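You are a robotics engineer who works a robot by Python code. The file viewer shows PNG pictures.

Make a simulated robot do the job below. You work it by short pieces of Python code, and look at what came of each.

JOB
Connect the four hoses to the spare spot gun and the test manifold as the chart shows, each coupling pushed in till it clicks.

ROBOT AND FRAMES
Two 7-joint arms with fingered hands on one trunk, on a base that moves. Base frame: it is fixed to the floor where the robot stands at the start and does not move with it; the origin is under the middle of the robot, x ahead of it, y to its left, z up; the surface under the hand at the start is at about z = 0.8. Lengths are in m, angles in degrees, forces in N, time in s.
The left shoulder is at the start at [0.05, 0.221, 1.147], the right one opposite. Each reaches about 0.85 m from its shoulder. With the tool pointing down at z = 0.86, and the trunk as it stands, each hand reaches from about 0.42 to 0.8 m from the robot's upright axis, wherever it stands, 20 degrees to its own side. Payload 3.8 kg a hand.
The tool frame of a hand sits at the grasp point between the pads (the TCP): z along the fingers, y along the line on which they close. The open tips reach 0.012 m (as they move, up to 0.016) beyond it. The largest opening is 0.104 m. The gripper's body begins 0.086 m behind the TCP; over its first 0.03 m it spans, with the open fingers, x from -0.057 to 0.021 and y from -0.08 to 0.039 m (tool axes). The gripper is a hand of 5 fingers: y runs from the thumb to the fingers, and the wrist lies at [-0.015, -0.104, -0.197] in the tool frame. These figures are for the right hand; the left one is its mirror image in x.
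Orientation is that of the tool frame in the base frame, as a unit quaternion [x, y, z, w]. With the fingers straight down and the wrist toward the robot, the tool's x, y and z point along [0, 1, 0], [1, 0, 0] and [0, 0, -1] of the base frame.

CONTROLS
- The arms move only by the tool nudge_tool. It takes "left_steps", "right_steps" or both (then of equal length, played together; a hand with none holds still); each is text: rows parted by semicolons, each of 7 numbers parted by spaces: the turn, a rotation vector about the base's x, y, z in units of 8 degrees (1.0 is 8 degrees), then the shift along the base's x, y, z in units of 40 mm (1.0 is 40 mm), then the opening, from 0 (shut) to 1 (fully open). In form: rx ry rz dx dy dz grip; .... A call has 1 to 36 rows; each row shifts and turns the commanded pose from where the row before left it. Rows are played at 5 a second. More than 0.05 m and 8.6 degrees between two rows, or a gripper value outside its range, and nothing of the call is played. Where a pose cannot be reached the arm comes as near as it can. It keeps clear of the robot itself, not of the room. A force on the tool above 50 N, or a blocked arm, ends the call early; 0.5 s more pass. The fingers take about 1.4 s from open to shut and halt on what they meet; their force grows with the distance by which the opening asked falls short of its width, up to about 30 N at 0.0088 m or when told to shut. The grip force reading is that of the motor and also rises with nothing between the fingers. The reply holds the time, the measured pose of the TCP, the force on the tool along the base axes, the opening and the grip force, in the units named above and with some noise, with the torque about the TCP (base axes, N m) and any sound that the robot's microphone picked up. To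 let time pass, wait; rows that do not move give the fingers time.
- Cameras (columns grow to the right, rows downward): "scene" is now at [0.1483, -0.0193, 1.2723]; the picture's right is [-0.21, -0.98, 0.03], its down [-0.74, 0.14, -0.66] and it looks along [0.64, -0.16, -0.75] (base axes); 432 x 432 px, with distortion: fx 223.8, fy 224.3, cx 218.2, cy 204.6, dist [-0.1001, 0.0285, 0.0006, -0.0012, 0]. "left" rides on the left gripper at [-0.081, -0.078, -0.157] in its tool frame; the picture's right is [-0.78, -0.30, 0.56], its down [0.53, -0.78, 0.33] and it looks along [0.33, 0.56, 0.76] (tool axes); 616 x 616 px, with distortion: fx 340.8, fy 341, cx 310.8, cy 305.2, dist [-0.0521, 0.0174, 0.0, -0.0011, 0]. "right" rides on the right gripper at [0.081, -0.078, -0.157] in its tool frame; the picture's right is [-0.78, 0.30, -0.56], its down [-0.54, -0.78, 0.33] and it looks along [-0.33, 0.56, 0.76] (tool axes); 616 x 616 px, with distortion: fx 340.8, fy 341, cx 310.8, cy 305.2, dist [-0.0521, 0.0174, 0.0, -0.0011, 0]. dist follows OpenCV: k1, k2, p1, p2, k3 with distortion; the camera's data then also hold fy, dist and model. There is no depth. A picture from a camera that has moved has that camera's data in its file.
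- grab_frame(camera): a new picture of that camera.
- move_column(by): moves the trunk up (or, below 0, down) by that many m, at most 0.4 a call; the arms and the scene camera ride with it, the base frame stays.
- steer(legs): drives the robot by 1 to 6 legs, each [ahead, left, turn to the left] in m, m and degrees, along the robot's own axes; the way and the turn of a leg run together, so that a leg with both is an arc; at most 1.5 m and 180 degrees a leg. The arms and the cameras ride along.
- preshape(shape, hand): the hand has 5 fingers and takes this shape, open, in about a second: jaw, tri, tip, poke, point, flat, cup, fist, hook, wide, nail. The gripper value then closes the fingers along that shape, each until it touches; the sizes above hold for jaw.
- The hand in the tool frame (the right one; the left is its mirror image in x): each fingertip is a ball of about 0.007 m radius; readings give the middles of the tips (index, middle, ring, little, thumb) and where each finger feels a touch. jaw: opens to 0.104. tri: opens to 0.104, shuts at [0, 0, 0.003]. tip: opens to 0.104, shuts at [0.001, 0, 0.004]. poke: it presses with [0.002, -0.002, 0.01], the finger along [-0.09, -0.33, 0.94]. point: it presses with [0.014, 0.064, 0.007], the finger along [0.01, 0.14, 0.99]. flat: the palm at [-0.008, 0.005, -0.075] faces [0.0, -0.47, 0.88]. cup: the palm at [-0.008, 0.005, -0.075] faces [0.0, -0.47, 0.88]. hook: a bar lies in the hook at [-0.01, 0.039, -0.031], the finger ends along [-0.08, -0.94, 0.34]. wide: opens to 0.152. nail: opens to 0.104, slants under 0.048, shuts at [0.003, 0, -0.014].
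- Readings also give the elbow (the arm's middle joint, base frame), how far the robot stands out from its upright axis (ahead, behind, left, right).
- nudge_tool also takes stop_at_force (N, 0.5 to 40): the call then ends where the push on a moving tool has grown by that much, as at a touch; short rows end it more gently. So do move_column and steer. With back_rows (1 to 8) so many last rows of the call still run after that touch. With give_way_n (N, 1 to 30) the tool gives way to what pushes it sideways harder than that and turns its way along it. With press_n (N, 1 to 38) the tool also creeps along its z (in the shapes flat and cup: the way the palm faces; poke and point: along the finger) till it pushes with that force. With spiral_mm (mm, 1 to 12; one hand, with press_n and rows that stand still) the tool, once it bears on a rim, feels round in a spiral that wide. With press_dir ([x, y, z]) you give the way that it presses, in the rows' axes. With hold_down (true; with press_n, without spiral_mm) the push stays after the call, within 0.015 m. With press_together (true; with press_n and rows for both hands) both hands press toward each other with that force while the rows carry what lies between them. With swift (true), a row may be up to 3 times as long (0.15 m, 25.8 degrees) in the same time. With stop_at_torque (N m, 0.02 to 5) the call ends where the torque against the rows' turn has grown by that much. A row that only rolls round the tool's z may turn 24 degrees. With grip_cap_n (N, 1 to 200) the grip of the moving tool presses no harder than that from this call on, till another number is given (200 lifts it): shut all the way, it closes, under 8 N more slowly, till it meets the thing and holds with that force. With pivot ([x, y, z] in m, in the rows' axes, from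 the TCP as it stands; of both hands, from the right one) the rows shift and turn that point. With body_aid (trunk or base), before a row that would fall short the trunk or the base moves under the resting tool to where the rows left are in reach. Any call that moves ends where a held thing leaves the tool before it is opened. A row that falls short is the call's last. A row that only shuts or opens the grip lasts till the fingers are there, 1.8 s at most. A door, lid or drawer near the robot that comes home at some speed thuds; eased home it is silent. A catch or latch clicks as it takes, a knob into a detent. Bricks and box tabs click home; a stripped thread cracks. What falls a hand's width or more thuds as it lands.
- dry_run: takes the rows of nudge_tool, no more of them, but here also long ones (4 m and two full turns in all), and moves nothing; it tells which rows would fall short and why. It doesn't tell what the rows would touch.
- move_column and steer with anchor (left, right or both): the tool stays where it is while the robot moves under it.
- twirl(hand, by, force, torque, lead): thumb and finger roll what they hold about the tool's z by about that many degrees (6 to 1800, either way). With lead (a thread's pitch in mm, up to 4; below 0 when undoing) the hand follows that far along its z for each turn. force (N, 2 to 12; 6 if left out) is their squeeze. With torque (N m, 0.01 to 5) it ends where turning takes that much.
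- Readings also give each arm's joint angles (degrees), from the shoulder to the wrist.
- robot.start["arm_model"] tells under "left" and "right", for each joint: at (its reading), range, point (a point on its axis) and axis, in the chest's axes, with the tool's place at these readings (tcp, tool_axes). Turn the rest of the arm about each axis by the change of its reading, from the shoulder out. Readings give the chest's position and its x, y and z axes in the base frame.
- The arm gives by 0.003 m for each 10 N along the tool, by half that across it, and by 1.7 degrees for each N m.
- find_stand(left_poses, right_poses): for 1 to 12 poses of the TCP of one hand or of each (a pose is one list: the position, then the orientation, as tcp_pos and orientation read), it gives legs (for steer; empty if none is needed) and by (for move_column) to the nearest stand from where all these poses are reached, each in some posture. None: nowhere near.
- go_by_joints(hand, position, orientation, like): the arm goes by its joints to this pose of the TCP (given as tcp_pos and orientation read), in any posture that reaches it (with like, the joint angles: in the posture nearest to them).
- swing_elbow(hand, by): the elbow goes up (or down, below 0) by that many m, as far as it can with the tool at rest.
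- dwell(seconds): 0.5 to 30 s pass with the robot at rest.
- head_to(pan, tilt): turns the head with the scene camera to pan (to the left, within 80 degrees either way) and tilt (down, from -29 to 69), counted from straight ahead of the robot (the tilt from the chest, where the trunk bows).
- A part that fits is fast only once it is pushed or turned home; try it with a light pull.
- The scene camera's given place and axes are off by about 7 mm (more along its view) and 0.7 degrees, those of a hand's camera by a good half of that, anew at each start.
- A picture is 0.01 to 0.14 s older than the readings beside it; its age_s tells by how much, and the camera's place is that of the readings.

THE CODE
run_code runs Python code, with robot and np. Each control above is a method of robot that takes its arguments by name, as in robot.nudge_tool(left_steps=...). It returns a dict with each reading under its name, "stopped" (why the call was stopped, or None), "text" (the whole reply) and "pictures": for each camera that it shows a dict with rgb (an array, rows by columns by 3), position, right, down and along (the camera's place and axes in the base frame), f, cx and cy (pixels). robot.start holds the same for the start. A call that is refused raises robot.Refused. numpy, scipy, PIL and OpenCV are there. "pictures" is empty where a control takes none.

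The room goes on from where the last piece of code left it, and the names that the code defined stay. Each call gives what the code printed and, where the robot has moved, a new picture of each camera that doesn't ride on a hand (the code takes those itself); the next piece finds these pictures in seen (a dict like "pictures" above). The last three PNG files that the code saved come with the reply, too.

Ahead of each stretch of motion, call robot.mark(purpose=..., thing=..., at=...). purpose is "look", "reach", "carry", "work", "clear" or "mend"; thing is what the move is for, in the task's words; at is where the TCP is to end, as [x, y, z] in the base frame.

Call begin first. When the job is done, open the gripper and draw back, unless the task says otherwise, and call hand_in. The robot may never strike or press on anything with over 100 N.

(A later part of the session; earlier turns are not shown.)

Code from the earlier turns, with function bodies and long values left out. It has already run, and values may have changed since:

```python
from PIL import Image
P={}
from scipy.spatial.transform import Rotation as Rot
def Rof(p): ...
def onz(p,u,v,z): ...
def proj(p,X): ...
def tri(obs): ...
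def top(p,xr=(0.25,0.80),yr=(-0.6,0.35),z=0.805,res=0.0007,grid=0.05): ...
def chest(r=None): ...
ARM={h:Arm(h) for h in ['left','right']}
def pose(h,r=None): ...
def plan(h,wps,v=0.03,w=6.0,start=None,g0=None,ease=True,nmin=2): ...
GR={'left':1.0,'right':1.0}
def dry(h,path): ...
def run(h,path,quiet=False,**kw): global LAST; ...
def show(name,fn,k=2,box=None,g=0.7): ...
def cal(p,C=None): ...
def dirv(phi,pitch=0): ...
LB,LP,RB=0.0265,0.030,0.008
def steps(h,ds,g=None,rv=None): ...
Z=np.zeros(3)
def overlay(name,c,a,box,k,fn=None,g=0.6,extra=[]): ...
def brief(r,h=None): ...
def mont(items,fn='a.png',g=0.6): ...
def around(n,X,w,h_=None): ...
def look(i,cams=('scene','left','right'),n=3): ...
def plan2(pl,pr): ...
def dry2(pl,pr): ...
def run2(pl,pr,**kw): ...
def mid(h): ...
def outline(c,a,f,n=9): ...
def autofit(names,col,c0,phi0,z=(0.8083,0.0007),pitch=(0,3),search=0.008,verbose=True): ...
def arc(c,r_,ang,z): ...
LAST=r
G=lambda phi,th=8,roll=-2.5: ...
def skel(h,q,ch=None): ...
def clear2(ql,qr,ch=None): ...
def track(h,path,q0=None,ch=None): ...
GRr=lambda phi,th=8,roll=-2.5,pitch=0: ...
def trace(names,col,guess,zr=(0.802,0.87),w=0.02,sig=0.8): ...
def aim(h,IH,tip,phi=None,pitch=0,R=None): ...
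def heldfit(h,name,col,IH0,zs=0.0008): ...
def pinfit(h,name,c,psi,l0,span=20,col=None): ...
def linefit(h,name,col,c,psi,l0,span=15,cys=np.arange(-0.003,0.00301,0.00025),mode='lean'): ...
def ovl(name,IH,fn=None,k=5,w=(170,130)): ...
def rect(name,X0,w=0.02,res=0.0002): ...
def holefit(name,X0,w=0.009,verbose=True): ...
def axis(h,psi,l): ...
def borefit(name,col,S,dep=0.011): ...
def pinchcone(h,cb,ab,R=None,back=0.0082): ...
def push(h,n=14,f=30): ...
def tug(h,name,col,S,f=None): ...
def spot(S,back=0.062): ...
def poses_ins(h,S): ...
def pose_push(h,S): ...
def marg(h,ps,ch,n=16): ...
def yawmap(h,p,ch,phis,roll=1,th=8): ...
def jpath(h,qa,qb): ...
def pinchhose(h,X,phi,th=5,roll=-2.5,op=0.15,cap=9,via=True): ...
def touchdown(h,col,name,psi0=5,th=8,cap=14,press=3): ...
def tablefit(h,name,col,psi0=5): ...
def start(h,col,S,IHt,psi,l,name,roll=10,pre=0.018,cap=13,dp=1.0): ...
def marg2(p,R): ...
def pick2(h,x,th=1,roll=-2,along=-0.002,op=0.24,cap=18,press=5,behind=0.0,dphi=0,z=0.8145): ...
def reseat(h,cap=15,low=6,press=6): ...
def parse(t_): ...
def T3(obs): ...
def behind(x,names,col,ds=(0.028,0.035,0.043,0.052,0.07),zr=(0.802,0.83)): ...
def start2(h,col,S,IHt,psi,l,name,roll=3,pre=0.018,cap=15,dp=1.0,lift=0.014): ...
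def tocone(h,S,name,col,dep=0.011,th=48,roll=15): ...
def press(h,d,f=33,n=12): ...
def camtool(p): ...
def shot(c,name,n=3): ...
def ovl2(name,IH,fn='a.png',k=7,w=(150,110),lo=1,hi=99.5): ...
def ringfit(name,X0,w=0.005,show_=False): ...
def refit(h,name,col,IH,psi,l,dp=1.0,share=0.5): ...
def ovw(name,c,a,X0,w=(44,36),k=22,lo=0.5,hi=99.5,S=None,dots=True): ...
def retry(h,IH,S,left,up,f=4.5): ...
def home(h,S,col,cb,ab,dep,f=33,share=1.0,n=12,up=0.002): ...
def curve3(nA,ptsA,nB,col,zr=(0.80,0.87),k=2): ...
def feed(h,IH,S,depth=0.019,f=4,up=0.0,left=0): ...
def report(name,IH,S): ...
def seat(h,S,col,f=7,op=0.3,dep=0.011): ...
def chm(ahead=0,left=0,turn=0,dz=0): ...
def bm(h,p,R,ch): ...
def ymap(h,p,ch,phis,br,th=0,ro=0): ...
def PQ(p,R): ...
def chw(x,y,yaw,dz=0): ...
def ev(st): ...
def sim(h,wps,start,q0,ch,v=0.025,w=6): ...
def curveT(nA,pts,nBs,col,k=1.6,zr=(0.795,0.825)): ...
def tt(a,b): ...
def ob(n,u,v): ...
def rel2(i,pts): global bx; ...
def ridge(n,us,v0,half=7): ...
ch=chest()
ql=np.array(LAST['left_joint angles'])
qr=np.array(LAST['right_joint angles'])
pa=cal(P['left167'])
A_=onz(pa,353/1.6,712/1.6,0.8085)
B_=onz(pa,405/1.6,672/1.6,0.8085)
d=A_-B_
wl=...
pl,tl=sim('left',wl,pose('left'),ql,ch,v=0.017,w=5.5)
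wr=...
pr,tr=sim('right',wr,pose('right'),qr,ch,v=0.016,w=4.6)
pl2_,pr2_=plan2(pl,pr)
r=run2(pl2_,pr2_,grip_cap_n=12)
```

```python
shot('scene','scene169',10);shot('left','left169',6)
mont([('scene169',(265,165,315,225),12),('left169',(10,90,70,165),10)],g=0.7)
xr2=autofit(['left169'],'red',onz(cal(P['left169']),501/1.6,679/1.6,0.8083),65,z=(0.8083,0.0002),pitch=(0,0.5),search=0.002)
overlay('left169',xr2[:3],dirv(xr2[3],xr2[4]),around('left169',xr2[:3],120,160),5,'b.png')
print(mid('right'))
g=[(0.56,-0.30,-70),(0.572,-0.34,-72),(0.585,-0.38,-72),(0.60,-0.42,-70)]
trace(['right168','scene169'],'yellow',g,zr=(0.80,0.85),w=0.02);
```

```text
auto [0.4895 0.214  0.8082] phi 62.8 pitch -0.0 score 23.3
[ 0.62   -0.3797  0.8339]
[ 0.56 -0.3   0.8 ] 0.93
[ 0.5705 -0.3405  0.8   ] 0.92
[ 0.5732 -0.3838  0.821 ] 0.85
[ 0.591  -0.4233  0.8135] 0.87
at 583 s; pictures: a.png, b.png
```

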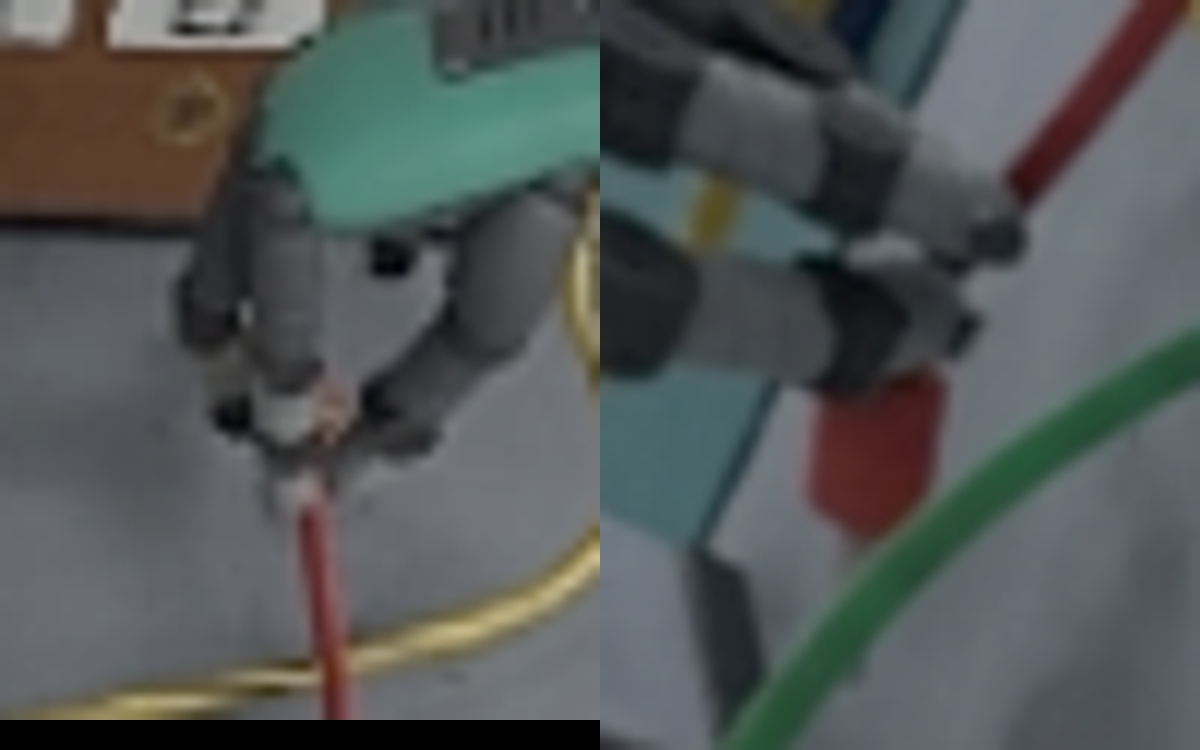

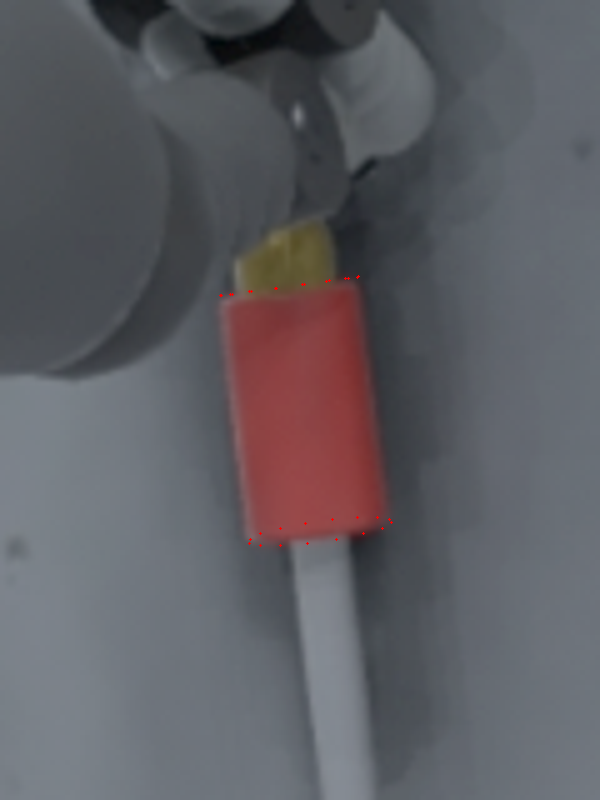

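```python
tl_,Rl_=pose('left');tr_,Rr_=pose('right')
pl=plan('left',[(tl_+[0,0,0.003],Rl_,0.15),(tl_+[-0.004,0.003,0.03],Rl_,0.2),((0.37,0.24,0.92),G(-170,0,8),0.24)],v=0.016,w=5)
pl=[pl[0],(pl[0][0],pl[0][1],0.1)]+[(p,R,max(g,0.15)) for p,R,g in pl[1:]]
pd=np.array([0.6255,-0.378,0.8138]);Rd=GRr(-191,0,-2)
pr=plan('right',[(pd,Rd,0)],v=0.005,nmin=6)
pr=pr+[(pd,Rd,0),(pd,Rd,0.06),(pd,Rd,0.13),(pd,Rd,0.2),(pd,Rd,0.2)]
n=max(len(pl),len(pr));pl+= [pl[-1]]*(n-len(pl));pr+=[pr[-1]]*(n-len(pr))
if dry2(pl,pr):
    robot.mark(purpose='carry',thing='first red coupling, down in front of E2',at=pd.tolist())
    r=run2(pl,pr);print(r['right_fingertips'])
    look(170,n=3);show('scene170','a.png',2.3);show('right170','b.png',1.6);show('left170','c.png',1.6)
```

```text
dry 13 every row is in reach
left 
t 585.9 stopped: None base [-0.0177, -0.157, 24.9]
left [0.3694, 0.2411, 0.9194] [0.994, 0.086, -0.003, -0.072] F [-1.1, -0.6, -0.5] M [-0.02, 0.0, -0.06] open 0.0243 gf 0.1 q [86.3, 49.2, -76.1, 83.5, 109.0, -84.6, -72.4]
right [0.6296, -0.3768, 0.8134] [0.099, 0.995, 0.014, 0.002] F [0.2, -0.3, 0.1] M [0.0, 0.01, 0.01] open 0.0228 gf 0.0 q [82.6, 77.7, -95.4, 71.3, -45.4, 56.0, 99.8]
  > left joints allow a turn about the tool's z of: [110.0, -220.0]
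  > right joints allow a turn about the tool's z of: [40.0, -70.0]
  err left [-0.6  1.1 -0.6]
  err right [ 4.1  1.2 -0.4]
[[0.0089, 0.0179, 0.0042], [-0.0095, 0.0184, 0.0044], [-0.0252, -0.0068, -0.0553], [-0.0372, -0.0084, -0.0617], [0.0001, -0.0193, 0.0025]]
at 586 s; pictures: scene, a.png, b.png, c.png
```

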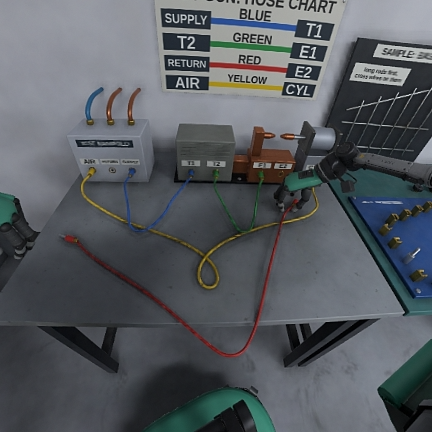

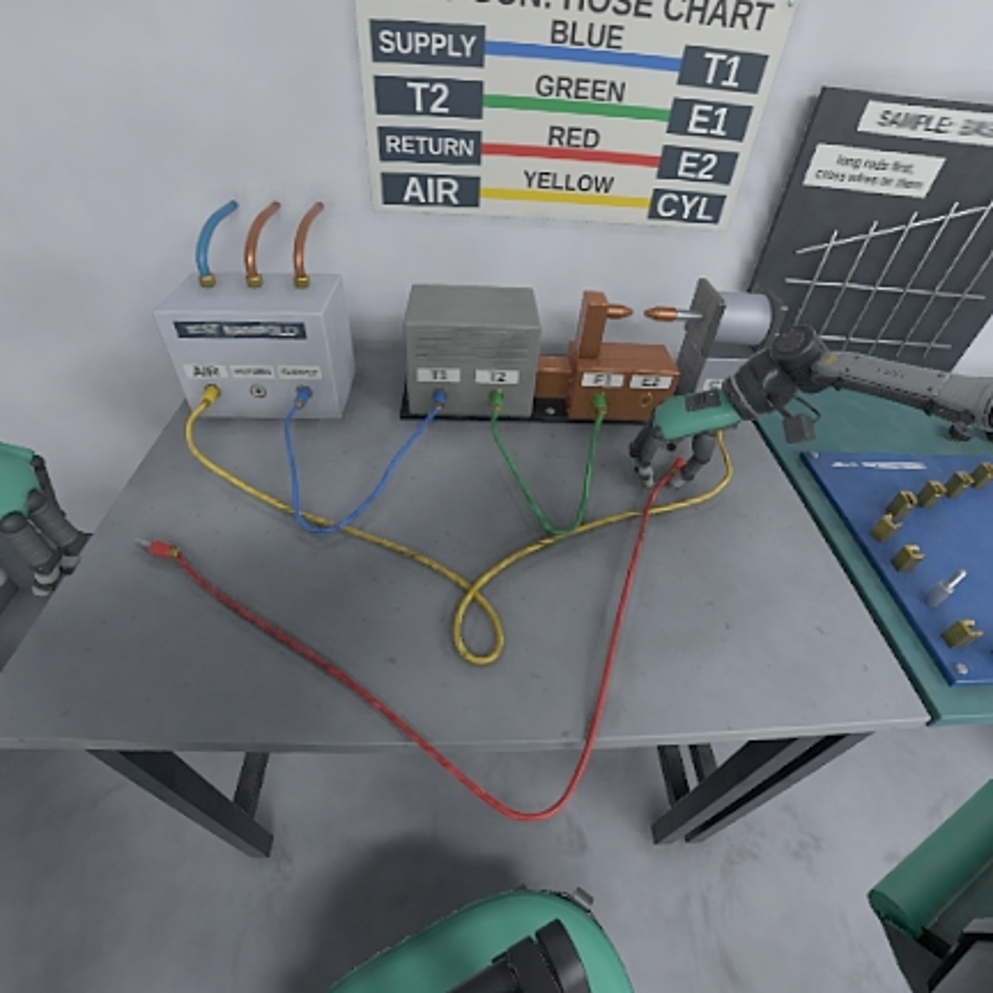

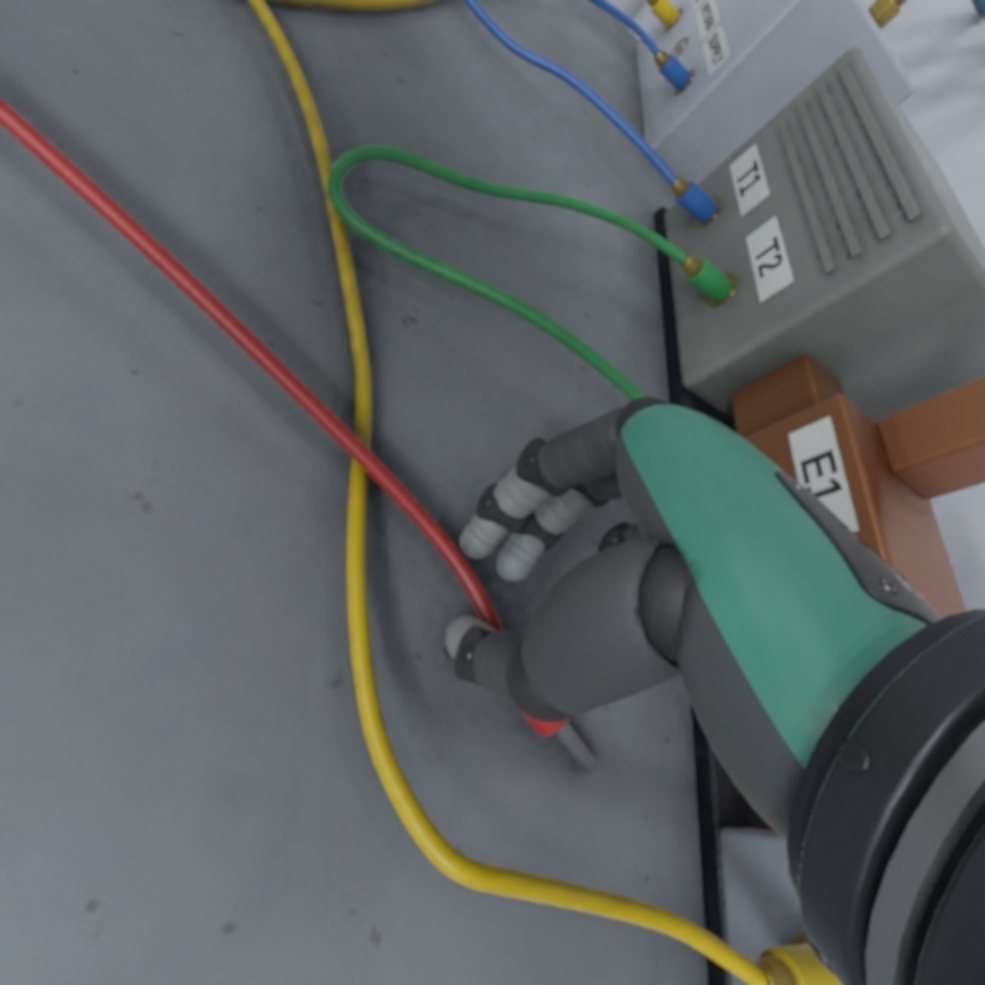

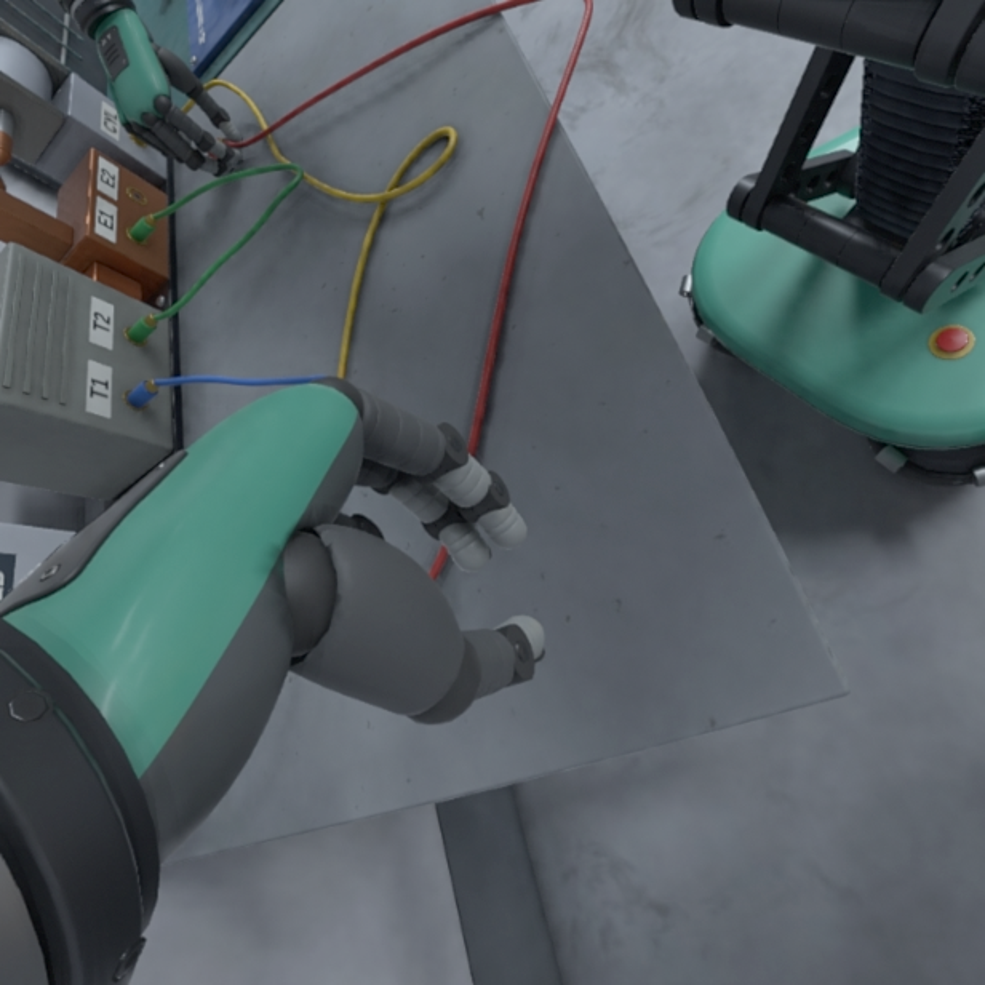

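```python
pa=cal(P['right170']);A_=onz(pa,590/1.6,762/1.6,0.8085);B_=onz(pa,556/1.6,722/1.6,0.8085);d=A_-B_;print(A_.round(4),B_.round(4),np.degrees(np.arctan2(d[1],d[0])),np.linalg.norm(d))
shot('scene','scene171',8)
g=[(0.61,-0.372,-35),(0.58,-0.355,-28),(0.55,-0.342,-22),(0.51,-0.328,-20),(0.47,-0.313,-20),(0.43,-0.30,-18),(0.39,-0.29,-18),(0.35,-0.277,-18),(0.31,-0.26,-20)]
H1=trace(['left170','scene171'],'red',g,zr=(0.798,0.84),w=0.02)
print();H2=trace(['right170','left170'],'red',g[:5],zr=(0.798,0.84),w=0.02)
top(cal(P['scene171']),(0.18,0.78),(-0.6,0.33),z=0.805,res=0.001).save('a.png')
```

```text
[ 0.686  -0.4263  0.8085] [ 0.6682 -0.4151  0.8085] -32.12413643998531 0.021067513751911467
[ 0.6128 -0.3681  0.8105] 0.73
[ 0.5823 -0.3508  0.81  ] 0.78
[ 0.5519 -0.3372  0.812 ] 0.74
[ 0.5125 -0.3212  0.8135] 0.74
[ 0.473  -0.3047  0.8145] 0.74
[ 0.4336 -0.289   0.8145] 0.79
[ 0.3951 -0.2744  0.813 ] 0.77
[ 0.3554 -0.2603  0.81  ] 0.82
[ 0.3149 -0.2465  0.804 ] 0.78

[ 0.6132 -0.3674  0.811 ] 0.72
[ 0.5824 -0.3504  0.81  ] 0.81
[ 0.5522 -0.3364  0.812 ] 0.74
[ 0.513  -0.3197  0.8145] 0.71
[ 0.4734 -0.3036  0.815 ] 0.7
at 586 s; pictures: a.png
```

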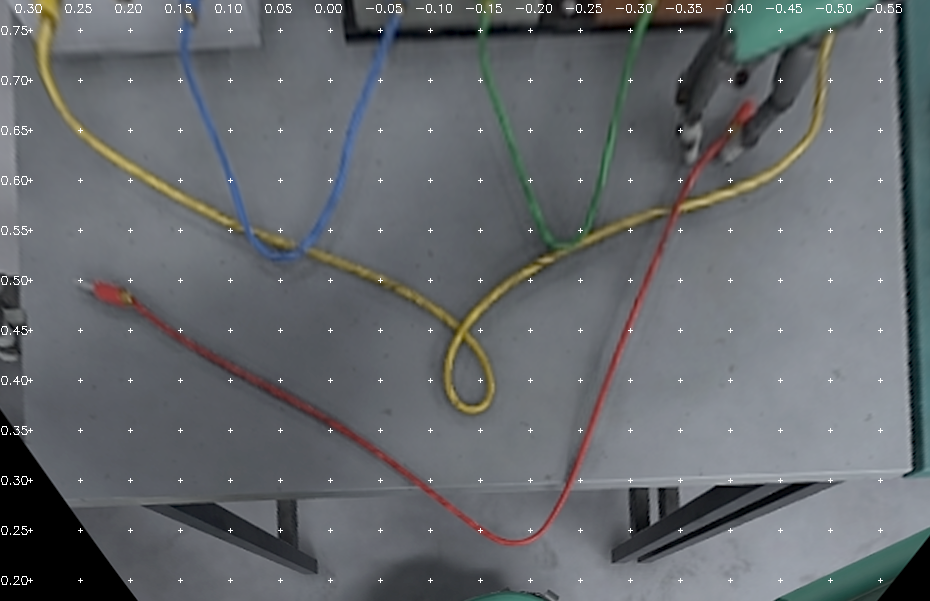

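```python
mont([('scene157',(240,115,340,195),9)],'a.png',g=0.7)
cands=[n for n in P if P[n].get('cam') in ('left','right')]
X0=np.array([0.80,-0.40,0.97]);out=[]
for n in cands:
    p=cal(P[n]);c_=(X0-p['position'])@Rof(p)
    if c_[2]>0.05:
        u,v=proj(p,X0)[0]
        if 40<u<576 and 40<v<576 and abs(c_[0]/c_[2])<1 and abs(c_[1]/c_[2])<1: out.append((n,int(u),int(v),round(float(np.linalg.norm(c_)),2)))
print(out)
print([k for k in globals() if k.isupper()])
```

```text
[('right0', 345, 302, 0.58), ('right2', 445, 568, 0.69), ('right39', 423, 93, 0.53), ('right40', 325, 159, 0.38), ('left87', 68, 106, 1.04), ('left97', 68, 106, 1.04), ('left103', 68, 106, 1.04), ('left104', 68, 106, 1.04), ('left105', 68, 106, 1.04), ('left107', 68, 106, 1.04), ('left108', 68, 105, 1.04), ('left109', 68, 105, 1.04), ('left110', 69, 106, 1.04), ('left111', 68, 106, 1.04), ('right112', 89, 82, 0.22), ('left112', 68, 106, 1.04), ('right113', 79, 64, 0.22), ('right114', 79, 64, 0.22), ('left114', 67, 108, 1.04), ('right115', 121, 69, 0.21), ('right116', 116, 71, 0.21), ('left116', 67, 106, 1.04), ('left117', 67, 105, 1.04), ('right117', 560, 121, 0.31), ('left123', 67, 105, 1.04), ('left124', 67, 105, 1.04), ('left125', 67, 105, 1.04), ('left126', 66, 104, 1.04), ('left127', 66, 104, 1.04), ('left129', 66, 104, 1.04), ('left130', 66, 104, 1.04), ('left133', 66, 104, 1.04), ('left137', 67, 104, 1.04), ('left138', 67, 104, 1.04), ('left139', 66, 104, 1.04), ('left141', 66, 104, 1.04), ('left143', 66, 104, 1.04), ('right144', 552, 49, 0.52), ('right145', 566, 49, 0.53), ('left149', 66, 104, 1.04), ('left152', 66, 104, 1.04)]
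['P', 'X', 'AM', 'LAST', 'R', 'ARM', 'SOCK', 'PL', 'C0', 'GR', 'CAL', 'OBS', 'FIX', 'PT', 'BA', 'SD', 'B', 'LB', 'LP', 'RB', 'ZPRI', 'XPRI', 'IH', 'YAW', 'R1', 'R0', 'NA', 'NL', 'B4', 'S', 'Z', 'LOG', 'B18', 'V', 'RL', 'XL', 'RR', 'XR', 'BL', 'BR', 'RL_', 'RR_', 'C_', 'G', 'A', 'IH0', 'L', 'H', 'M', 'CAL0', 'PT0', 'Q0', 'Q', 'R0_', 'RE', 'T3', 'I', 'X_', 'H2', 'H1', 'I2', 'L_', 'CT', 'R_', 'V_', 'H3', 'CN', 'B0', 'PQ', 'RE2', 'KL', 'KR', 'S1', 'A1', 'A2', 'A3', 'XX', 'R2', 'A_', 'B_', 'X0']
at 586 s; pictures: a.png
```

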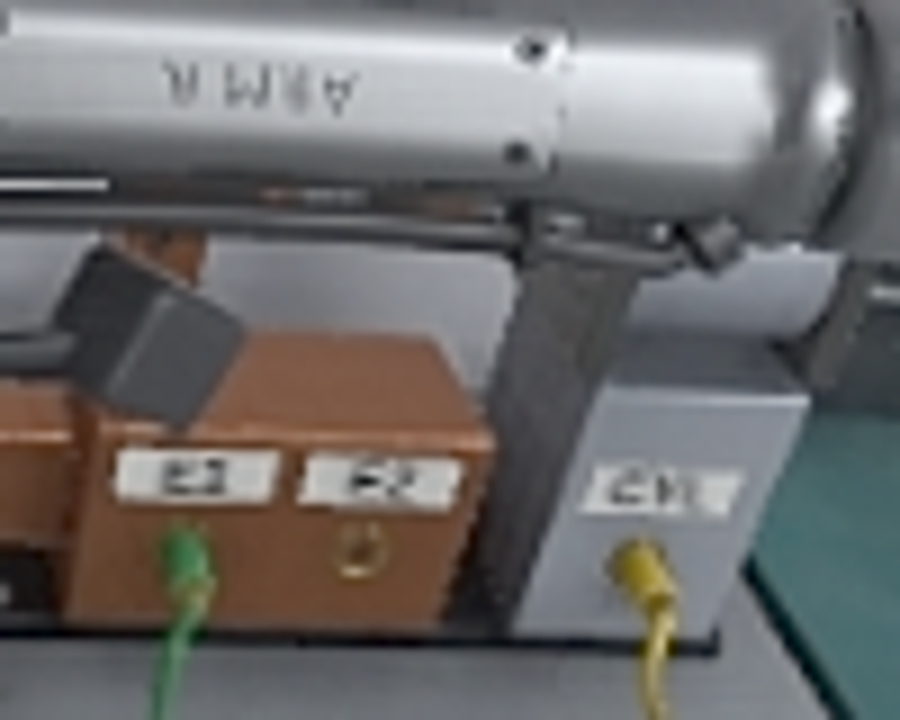

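```python
bx={'right40':((200,60,450,310),4),'scene166':((235,110,335,190),10)}
mont([(n,b,k) for n,(b,k) in bx.items()],'a.png',g=0.7)
```

```text
at 586 s; pictures: a.png
```

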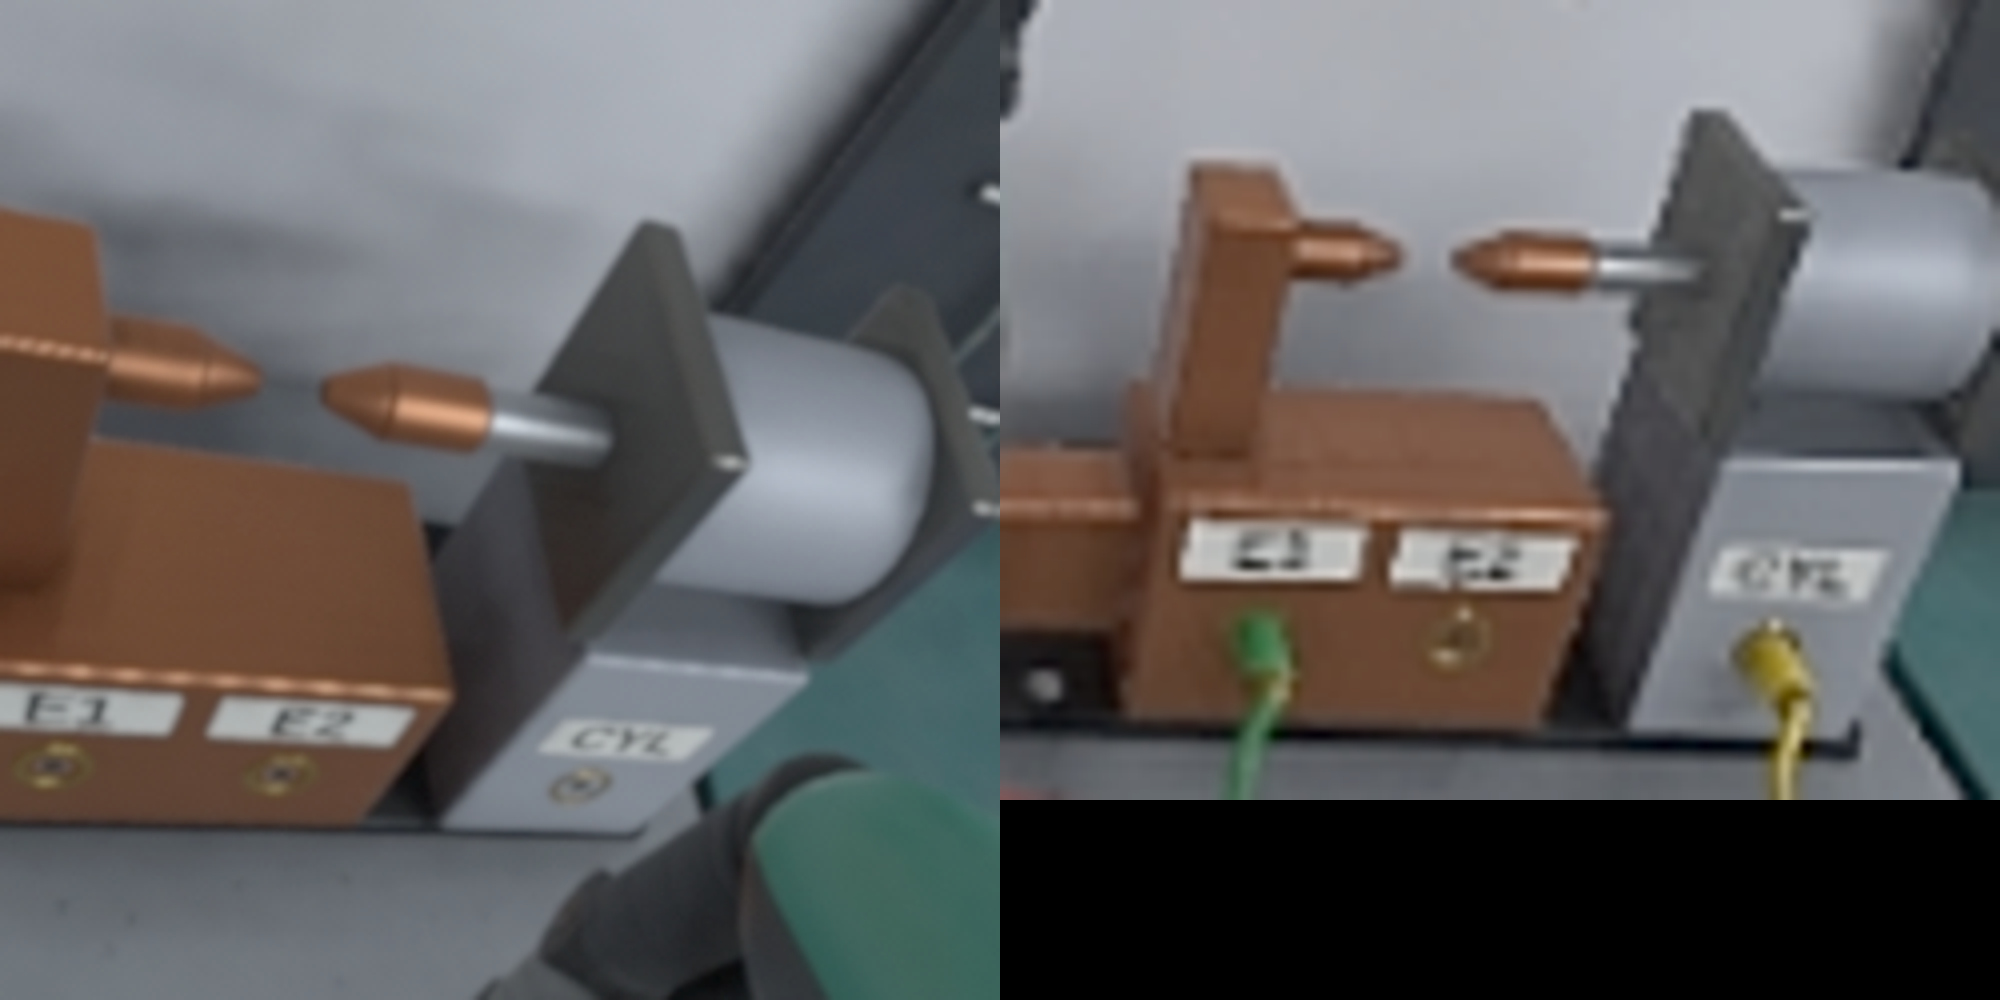

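```python
for nm,a_,b_ in (('plate top front',(730,463),(792,215)),('tip fixed',(262,380),(402,255)),('tip moving',(322,393),(452,260)),('arm top front right',(108,356),(295,228)),('plate top back',(660,222),(708,112)),('E block top front right',(450,692),(605,515))):
    X,e=tri([ob('right40',*a_),ob('scene166',*b_)]);print(nm,X.round(3),e.round(4))
# where the camera was in the earlier E1 / CYL work
for n in P:
    if P[n].get('cam')=='right' and P[n]['position'][0]>0.73 and P[n]['position'][1]<-0.15: print(n,P[n]['position'].round(3),P[n]['tool'][0].round(3) if 'tool' in P[n] else '')
```

```text
plate top front [ 0.76  -0.438  1.004] [0.0001 0.0001]
tip fixed [ 0.796 -0.336  0.965] [0.0007 0.0007]
tip moving [ 0.796 -0.352  0.964] [0.0003 0.0003]
arm top front right [ 0.781 -0.296  0.978] [0.0003 0.0003]
plate top back [ 0.839 -0.438  1.002] [0.0001 0.0001]
E block top front right [ 0.756 -0.41   0.899] [0.0002 0.0002]
right62 [ 0.784 -0.435  0.998] [ 0.681 -0.476  0.843]
right63 [ 0.744 -0.416  1.   ] [ 0.679 -0.474  0.83 ]
right64 [ 0.76  -0.418  0.961] [ 0.686 -0.478  0.794]
right65 [ 0.761 -0.419  0.96 ] [ 0.687 -0.477  0.793]
right66 [ 0.733 -0.436  1.014] [ 0.693 -0.486  0.832]
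right67 [ 0.733 -0.436  1.014] [ 0.693 -0.486  0.832]
right68 [ 0.733 -0.436  1.014] [ 0.693 -0.486  0.832]
right69 [ 0.733 -0.436  1.014] [ 0.693 -0.486  0.831]
right72 [ 0.74  -0.405  1.001] [ 0.688 -0.486  0.835]
right73 [ 0.75  -0.395  0.976] [ 0.698 -0.486  0.813]
right74 [ 0.735 -0.386  0.975] [ 0.697 -0.483  0.813]
right75 [ 0.754 -0.408  1.019] [ 0.703 -0.488  0.852]
right76 [ 0.769 -0.408  1.022] [ 0.724 -0.489  0.853]
right111a [ 0.774 -0.235  1.009] [ 0.69  -0.304  0.849]
right111b [ 0.797 -0.234  1.009] [ 0.717 -0.305  0.85 ]
at 586 s; pictures: none, as the robot has not moved
```

```python
BOX={'arm':((0.781,-0.297,0.89),(0.82,-0.268,0.981)),'electrodes':((0.787,-0.44,0.956),(0.805,-0.29,0.974)),'plate':((0.76,-0.445,0.80),(0.84,-0.432,1.004)),'Eblock':((0.754,-0.41,0.80),(0.84,-0.265,0.90)),'cyl':((0.758,-0.55,0.80),(0.84,-0.44,1.0)),'trafo':((0.742,-0.21,0.8),(0.86,-0.02,0.963)),'manifold':((0.735,0.072,0.8),(0.86,0.295,0.968)),'pipes':((0.80,0.105,0.96),(0.90,0.262,1.07))}
def clr(h,q,ch=None):
    t=np.linspace(0,1,14)[:,None];best=(9,None,None)
    for i,(a,b,r_) in enumerate(skel(h,q,ch)):
        if i==4: r_=0.024
        pts=a+t*(b-a);rr=np.full(len(t),r_)
        if i==5: rr[:-1]=0.012
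        for k,(lo,hi) in BOX.items():
            d=(np.linalg.norm(np.maximum(np.maximum(np.array(lo)-pts,pts-np.array(hi)),0),axis=1)-rr).min()
            if d<best[0]: best=(round(float(d),3),i,k)
    return best
h='right';tp,tR=pose(h)
c1=B_-dirv(-33)*(LB/2+0.003);print(c1)
wr=[(tp+[-0.002,0,0.022],GRr(-188,0,0),0.22),((0.585,-0.385,0.865),GRr(-140,3,10),0.24),((0.58,-0.395,0.868),GRr(-80,5,14),0.26),((0.645,-0.405,0.842),GRr(-10,3,0),0.27)]
pr=plan(h,wr,v=0.014,w=6.8);tq=track(h,pr);print(len(pr),[int(ARM[h].margin(q[None])[0]) for q,e in tq],max(e for q,e in tq),tq[-1][0].round())
print(min(clr(h,q) for q,e in tq),max(np.degrees(Rot.from_matrix(b[1]@a[1].T).magnitude()) for a,b in zip(pr,pr[1:])))
if len(pr)<=37: dry(h,pr)
for ph in (-5,-10,-15,-20):
    q=track(h,[(np.r_[c1[:2],0.814],GRr(ph,2,-2),0)],tq[-1][0])[0][0];print(ph,clr(h,q),int(ARM[h].margin(q[None])[0]))
q=track(h,[(np.r_[0.69,-0.373,0.853],GRr(2,1,11),0),(np.r_[0.728,-0.373,0.853],GRr(2,1,11),0)],tq[-1][0]);print([(clr(h,a),int(ARM[h].margin(a[None])[0]),a.round(),e) for a,e in q])
```

```text
[ 0.6545 -0.4063  0.8085]
35 [51, 51, 51, 52, 52, 49, 46, 43, 39, 36, 33, 29, 26, 23, 21, 18, 16, 15, 14, 13, 12, 10, 9, 8, 8, 8, 8, 8, 9, 10, 11, 12, 13, 14, 15] 2.0017054784094684e-09 [  97.   59. -108.   75. -110.  100.  -37.]
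(0.037, 5, 'electrodes') 8.120109899422177
dry 34 rows: every row is in reach
right fingertips at the last pose, as now bent (base frame): [[0.65, -0.424, 0.84], [0.633, -0.421, 0.839], [0.618, -0.393, 0.897], [0.606, -0.39, 0.903], [0.648, -0.386, 0.84]]
-5 (0.018, 5, 'electrodes') 19
-10 (0.011, 5, 'electrodes') 17
-15 (0.005, 5, 'electrodes') 16
-20 (-0.0, 5, 'electrodes') 14
[((0.03, 5, 'arm'), 24, array([  98.,   56., -104.,   66., -106.,   90.,  -55.]), np.float64(1.0240898608207366e-07)), ((0.002, 4, 'Eblock'), 27, array([  96.,   47., -104.,   48., -105.,   88.,  -63.]), np.float64(8.867290692185736e-07))]
at 586 s; pictures: scene
```

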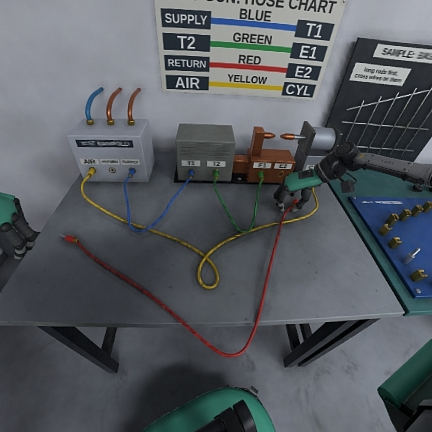

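```python
robot.mark(purpose='reach',thing='first red coupling, by its body',at=[0.6545,-0.4063,0.8145])
r=run(h,pr)
shot('right','right172',4);shot('scene','scene172',4)
x1=autofit(['right172'],'red',c1,-33,z=(0.8083,0.0002),pitch=(0,0.5),search=0.004)
overlay('right172',x1[:3],dirv(x1[3],x1[4]),around('right172',x1[:3]+dirv(x1[3])*0.01,170,150),5,'a.png');show('right172','b.png',1.6)
```

```text
t 593.2 stopped: None base [-0.0177, -0.1569, 24.9]
right [0.6435, -0.4068, 0.8425] [0.996, -0.086, 0.025, 0.004] F [-0.7, -0.6, 0.3] M [0.02, 0.0, 0.01] open 0.0281 gf 0.1 q [99.7, 58.9, -111.0, 75.8, -109.1, 99.3, -36.4]
  > right joints allow a turn about the tool's z of: [70.0, -120.0]
  err mm [-1.5 -1.8  0.5] deg [-0.2  0.1  0.1]
auto [ 0.6552 -0.4088  0.8082] phi -26.5 pitch -0.2 score 22.5
at 593 s; pictures: scene, a.png, b.png
```

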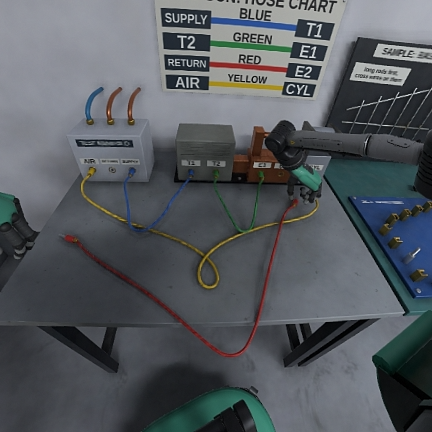

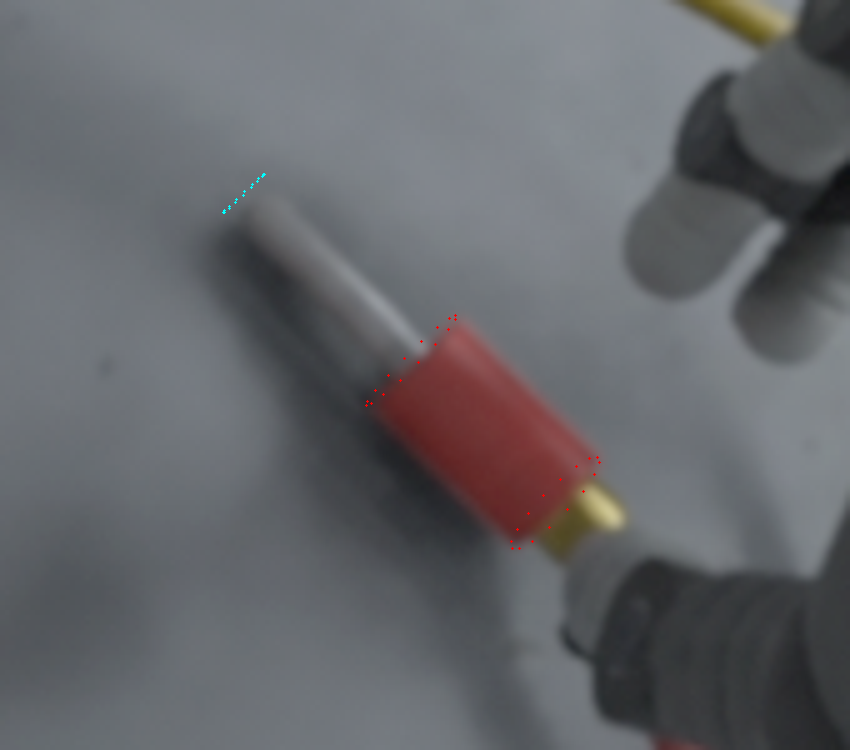

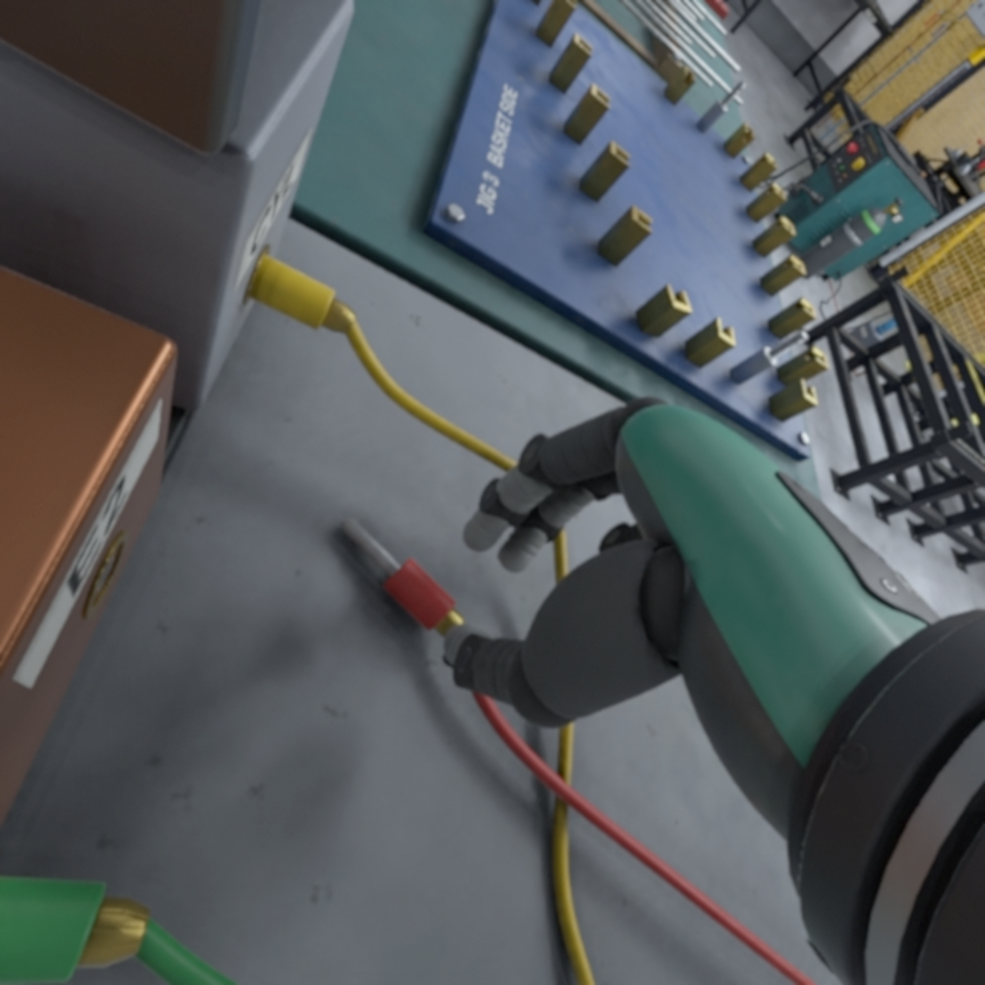

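```python
bx={'right170':((310,425,390,495),8),'right172':((200,315,300,405),7)}
mont([(n,b,k) for n,(b,k) in bx.items()],'a.png',g=0.6)
for pit in (0,-4,-8):
    xx=autofit(['right172','right170'],'red',x1[:3],-30,z=(0.8083+0.0133*np.sin(np.radians(-pit)),0.0005),pitch=(pit,0.5),search=0.002)
```

```text
auto [ 0.6555 -0.4087  0.8083] phi -22.0 pitch -0.1 score 28.1
auto [ 0.6554 -0.4082  0.8096] phi -27.4 pitch -4.3 score 31.8
auto [ 0.6554 -0.4079  0.8102] phi -29.3 pitch -7.9 score 32.3
at 593 s; pictures: a.png
```

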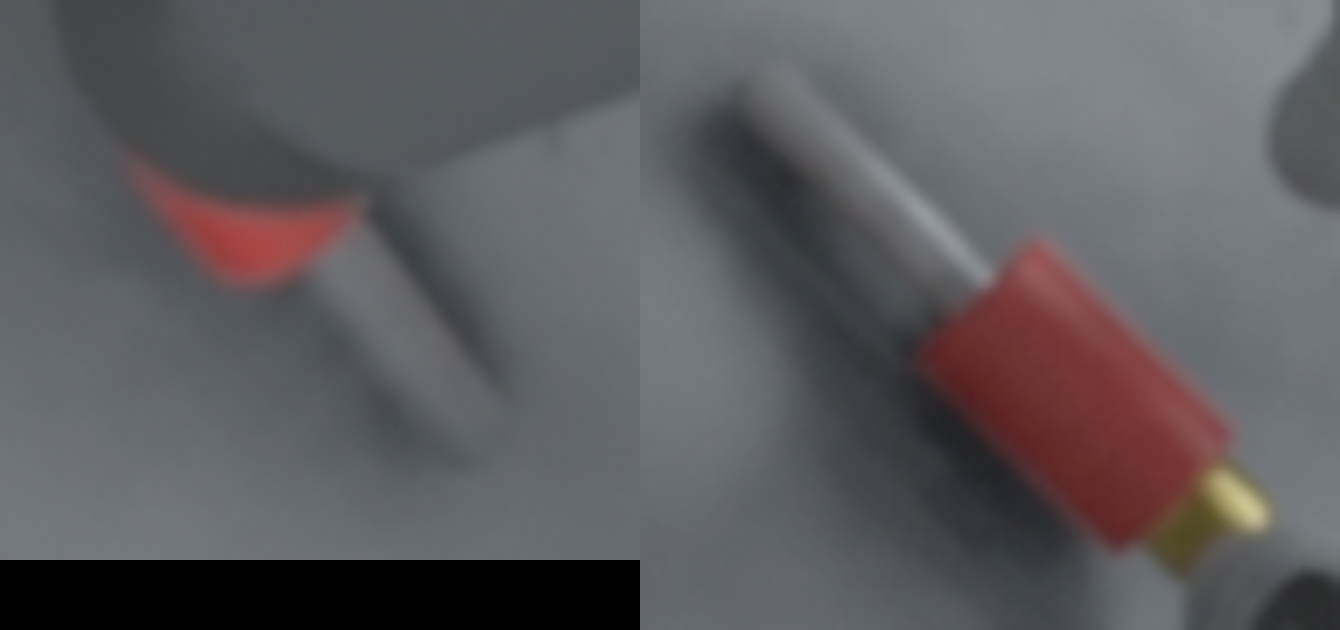

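```python
Xt,e1=tri([ob('right170',468,415),ob('right172',772-640,92)])
Xf,e2=tri([ob('right170',318,222),ob('right172',980-640,305)])
print(Xt.round(4),e1.round(4),Xf.round(4),e2.round(4));d=Xt-Xf;print(np.linalg.norm(d),np.degrees(np.arctan2(d[1],d[0])),np.degrees(np.arcsin(d[2]/np.linalg.norm(d))))
xx=autofit(['right172','right170'],'red',x1[:3],-30,z=(0.8105,0.002),pitch=(-7,5),search=0.002)
ims=[overlay(n,xx[:3],dirv(xx[3],xx[4]),b,k) for n,(b,k) in bx.items()]
im=Image.new('RGB',(sum(i.width for i in ims),630));x_=0
for i in ims: im.paste(i,(x_,0));x_+=i.width
im.save('a.png')
```

```text
[ 0.6891 -0.4269  0.8052] [0.0009 0.0009] [ 0.6672 -0.4146  0.8104] [0.0014 0.0014]
0.02567847368695958 -29.255089899898973 -11.553979353926078
auto [ 0.6554 -0.4081  0.8098] phi -27.8 pitch -5.5 score 32.0
at 593 s; pictures: a.png
```

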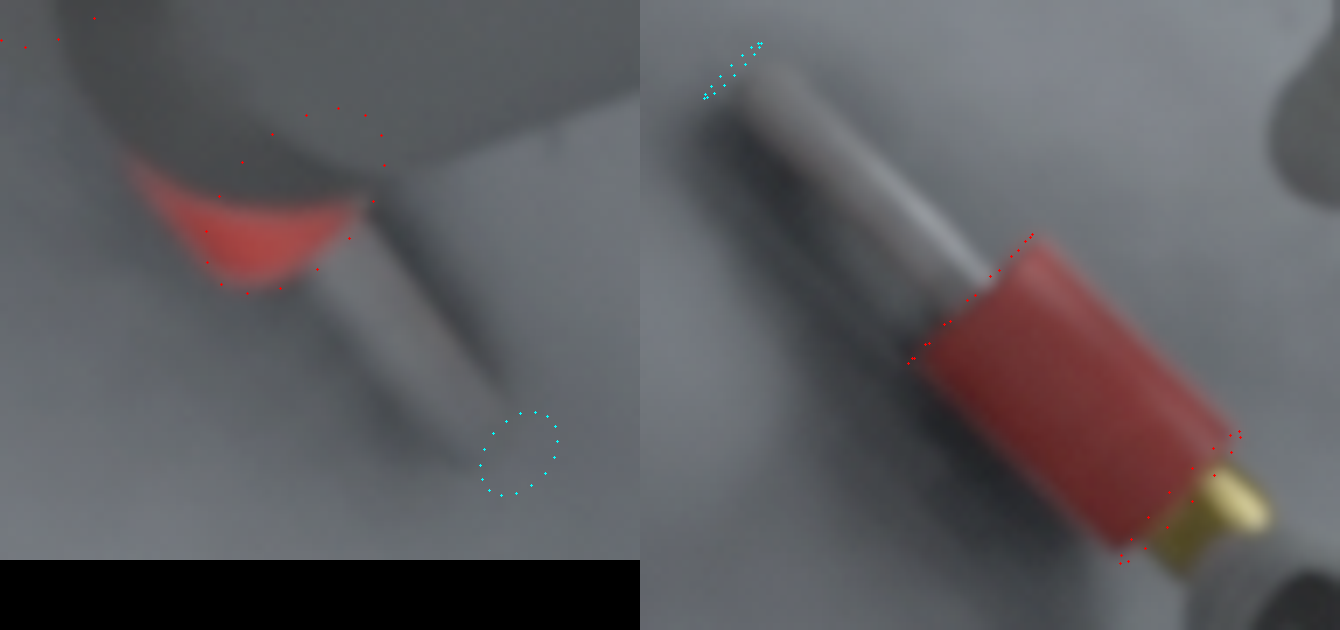

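```python
h='right';R=GRr(-9,1.5,-2);a=dirv(-29)
tgt=np.array([0.6554,-0.4081,0])-0.0012*a-(R@[0,-0.001,0.0035])*[1,1,0];tgt[2]=0.8180
pr=plan(h,[(tgt+[0,0,0.012],R,0.27),(tgt,R,0.26)],v=0.008,w=3);print(min(clr(h,q) for q,e in track(h,pr)))
r=run(h,pr);e=tgt-pose(h)[0];e[2]=0
r=robot.nudge_tool(right_steps=steps(h,[e*0.7],0.22)+'; '+steps(h,[Z,Z],0),grip_cap_n=8);GR[h]=0;brief(r,h);print(r['right_fingertips'])
shot(h,'right173',2)
r=reseat(h,cap=17,low=8,press=8)
shot(h,'right174',4)
mont([('right173',(215,300,345,410),6),('right174',(215,300,345,410),6)],g=0.6)
```

```text
(0.012, 5, 'electrodes')
t 594.4 stopped: None base [-0.0177, -0.157, 24.9]
right [0.6563, -0.4077, 0.8171] [0.997, -0.079, 0.015, 0.017] F [0.4, 0.1, -0.4] M [-0.01, 0.0, 0.0] open 0.0281 gf 0.0 q [96.0, 54.0, -111.5, 67.7, -109.0, 96.5, -39.2]
  > right joints allow a turn about the tool's z of: [50.0, -120.0]
  err mm [ 2.2  0.7 -0.9] deg [ 0.1 -0.4 -0.1]
t 596.1 stopped: None base [-0.0177, -0.157, 24.9]
right [0.6549, -0.4069, 0.8174] [0.997, -0.079, 0.015, 0.017] F [0.0, 0.3, 0.9] M [-0.02, -0.02, -0.05] open 0.0114 gf 7.6 q [96.1, 54.3, -111.5, 68.3, -109.1, 96.7, -38.9]
  > left_mean force: [-0.09, 0.26, -0.07]
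  > right_mean force: [-0.37, 0.12, 0.94]
  > right_touch: [[0.0087, 0.0099, 0.0071], [-0.0072, 0.0052, 0.0044], -, -, [-0.0025, -0.0086, 0.0045]]
  > right joints allow a turn about the tool's z of: [50.0, -120.0]
[[0.0089, 0.014, 0.0037], [-0.0082, 0.0099, 0.0041], [-0.0241, -0.0068, -0.0581], [-0.0353, -0.0069, -0.0636], [0.0001, -0.014, 0.0036]]
low [0.654, -0.4064, 0.8153] 0.0126 [-1.4, -1.1, 7.3]
t 597.9 stopped: None base [-0.0177, -0.157, 24.9]
right [0.6539, -0.4063, 0.8158] [0.997, -0.079, 0.016, 0.018] F [-0.3, -0.3, 5.2] M [-0.06, -0.04, -0.05] open 0.0109 gf 17.0 q [95.7, 54.2, -111.5, 68.2, -109.2, 96.5, -38.6]
  > left_mean force: [-0.55, 0.06, -0.18]
  > right_mean force: [-1.1, -0.88, 5.9]
  > right_touch: [[0.0093, 0.0086, 0.0055], [-0.0076, 0.0052, 0.0047], -, -, [-0.0007, -0.0095, 0.0032]]
  > right joints allow a turn about the tool's z of: [50.0, -120.0]
[[0.0075, 0.0134, 0.0041], [-0.0083, 0.0096, 0.0037], [-0.0253, -0.0048, -0.0652], [-0.0372, -0.0064, -0.0693], [-0.0002, -0.0146, 0.0032]] [ 0.6577 -0.4064  0.8123]
at 598 s; pictures: scene, a.png
```

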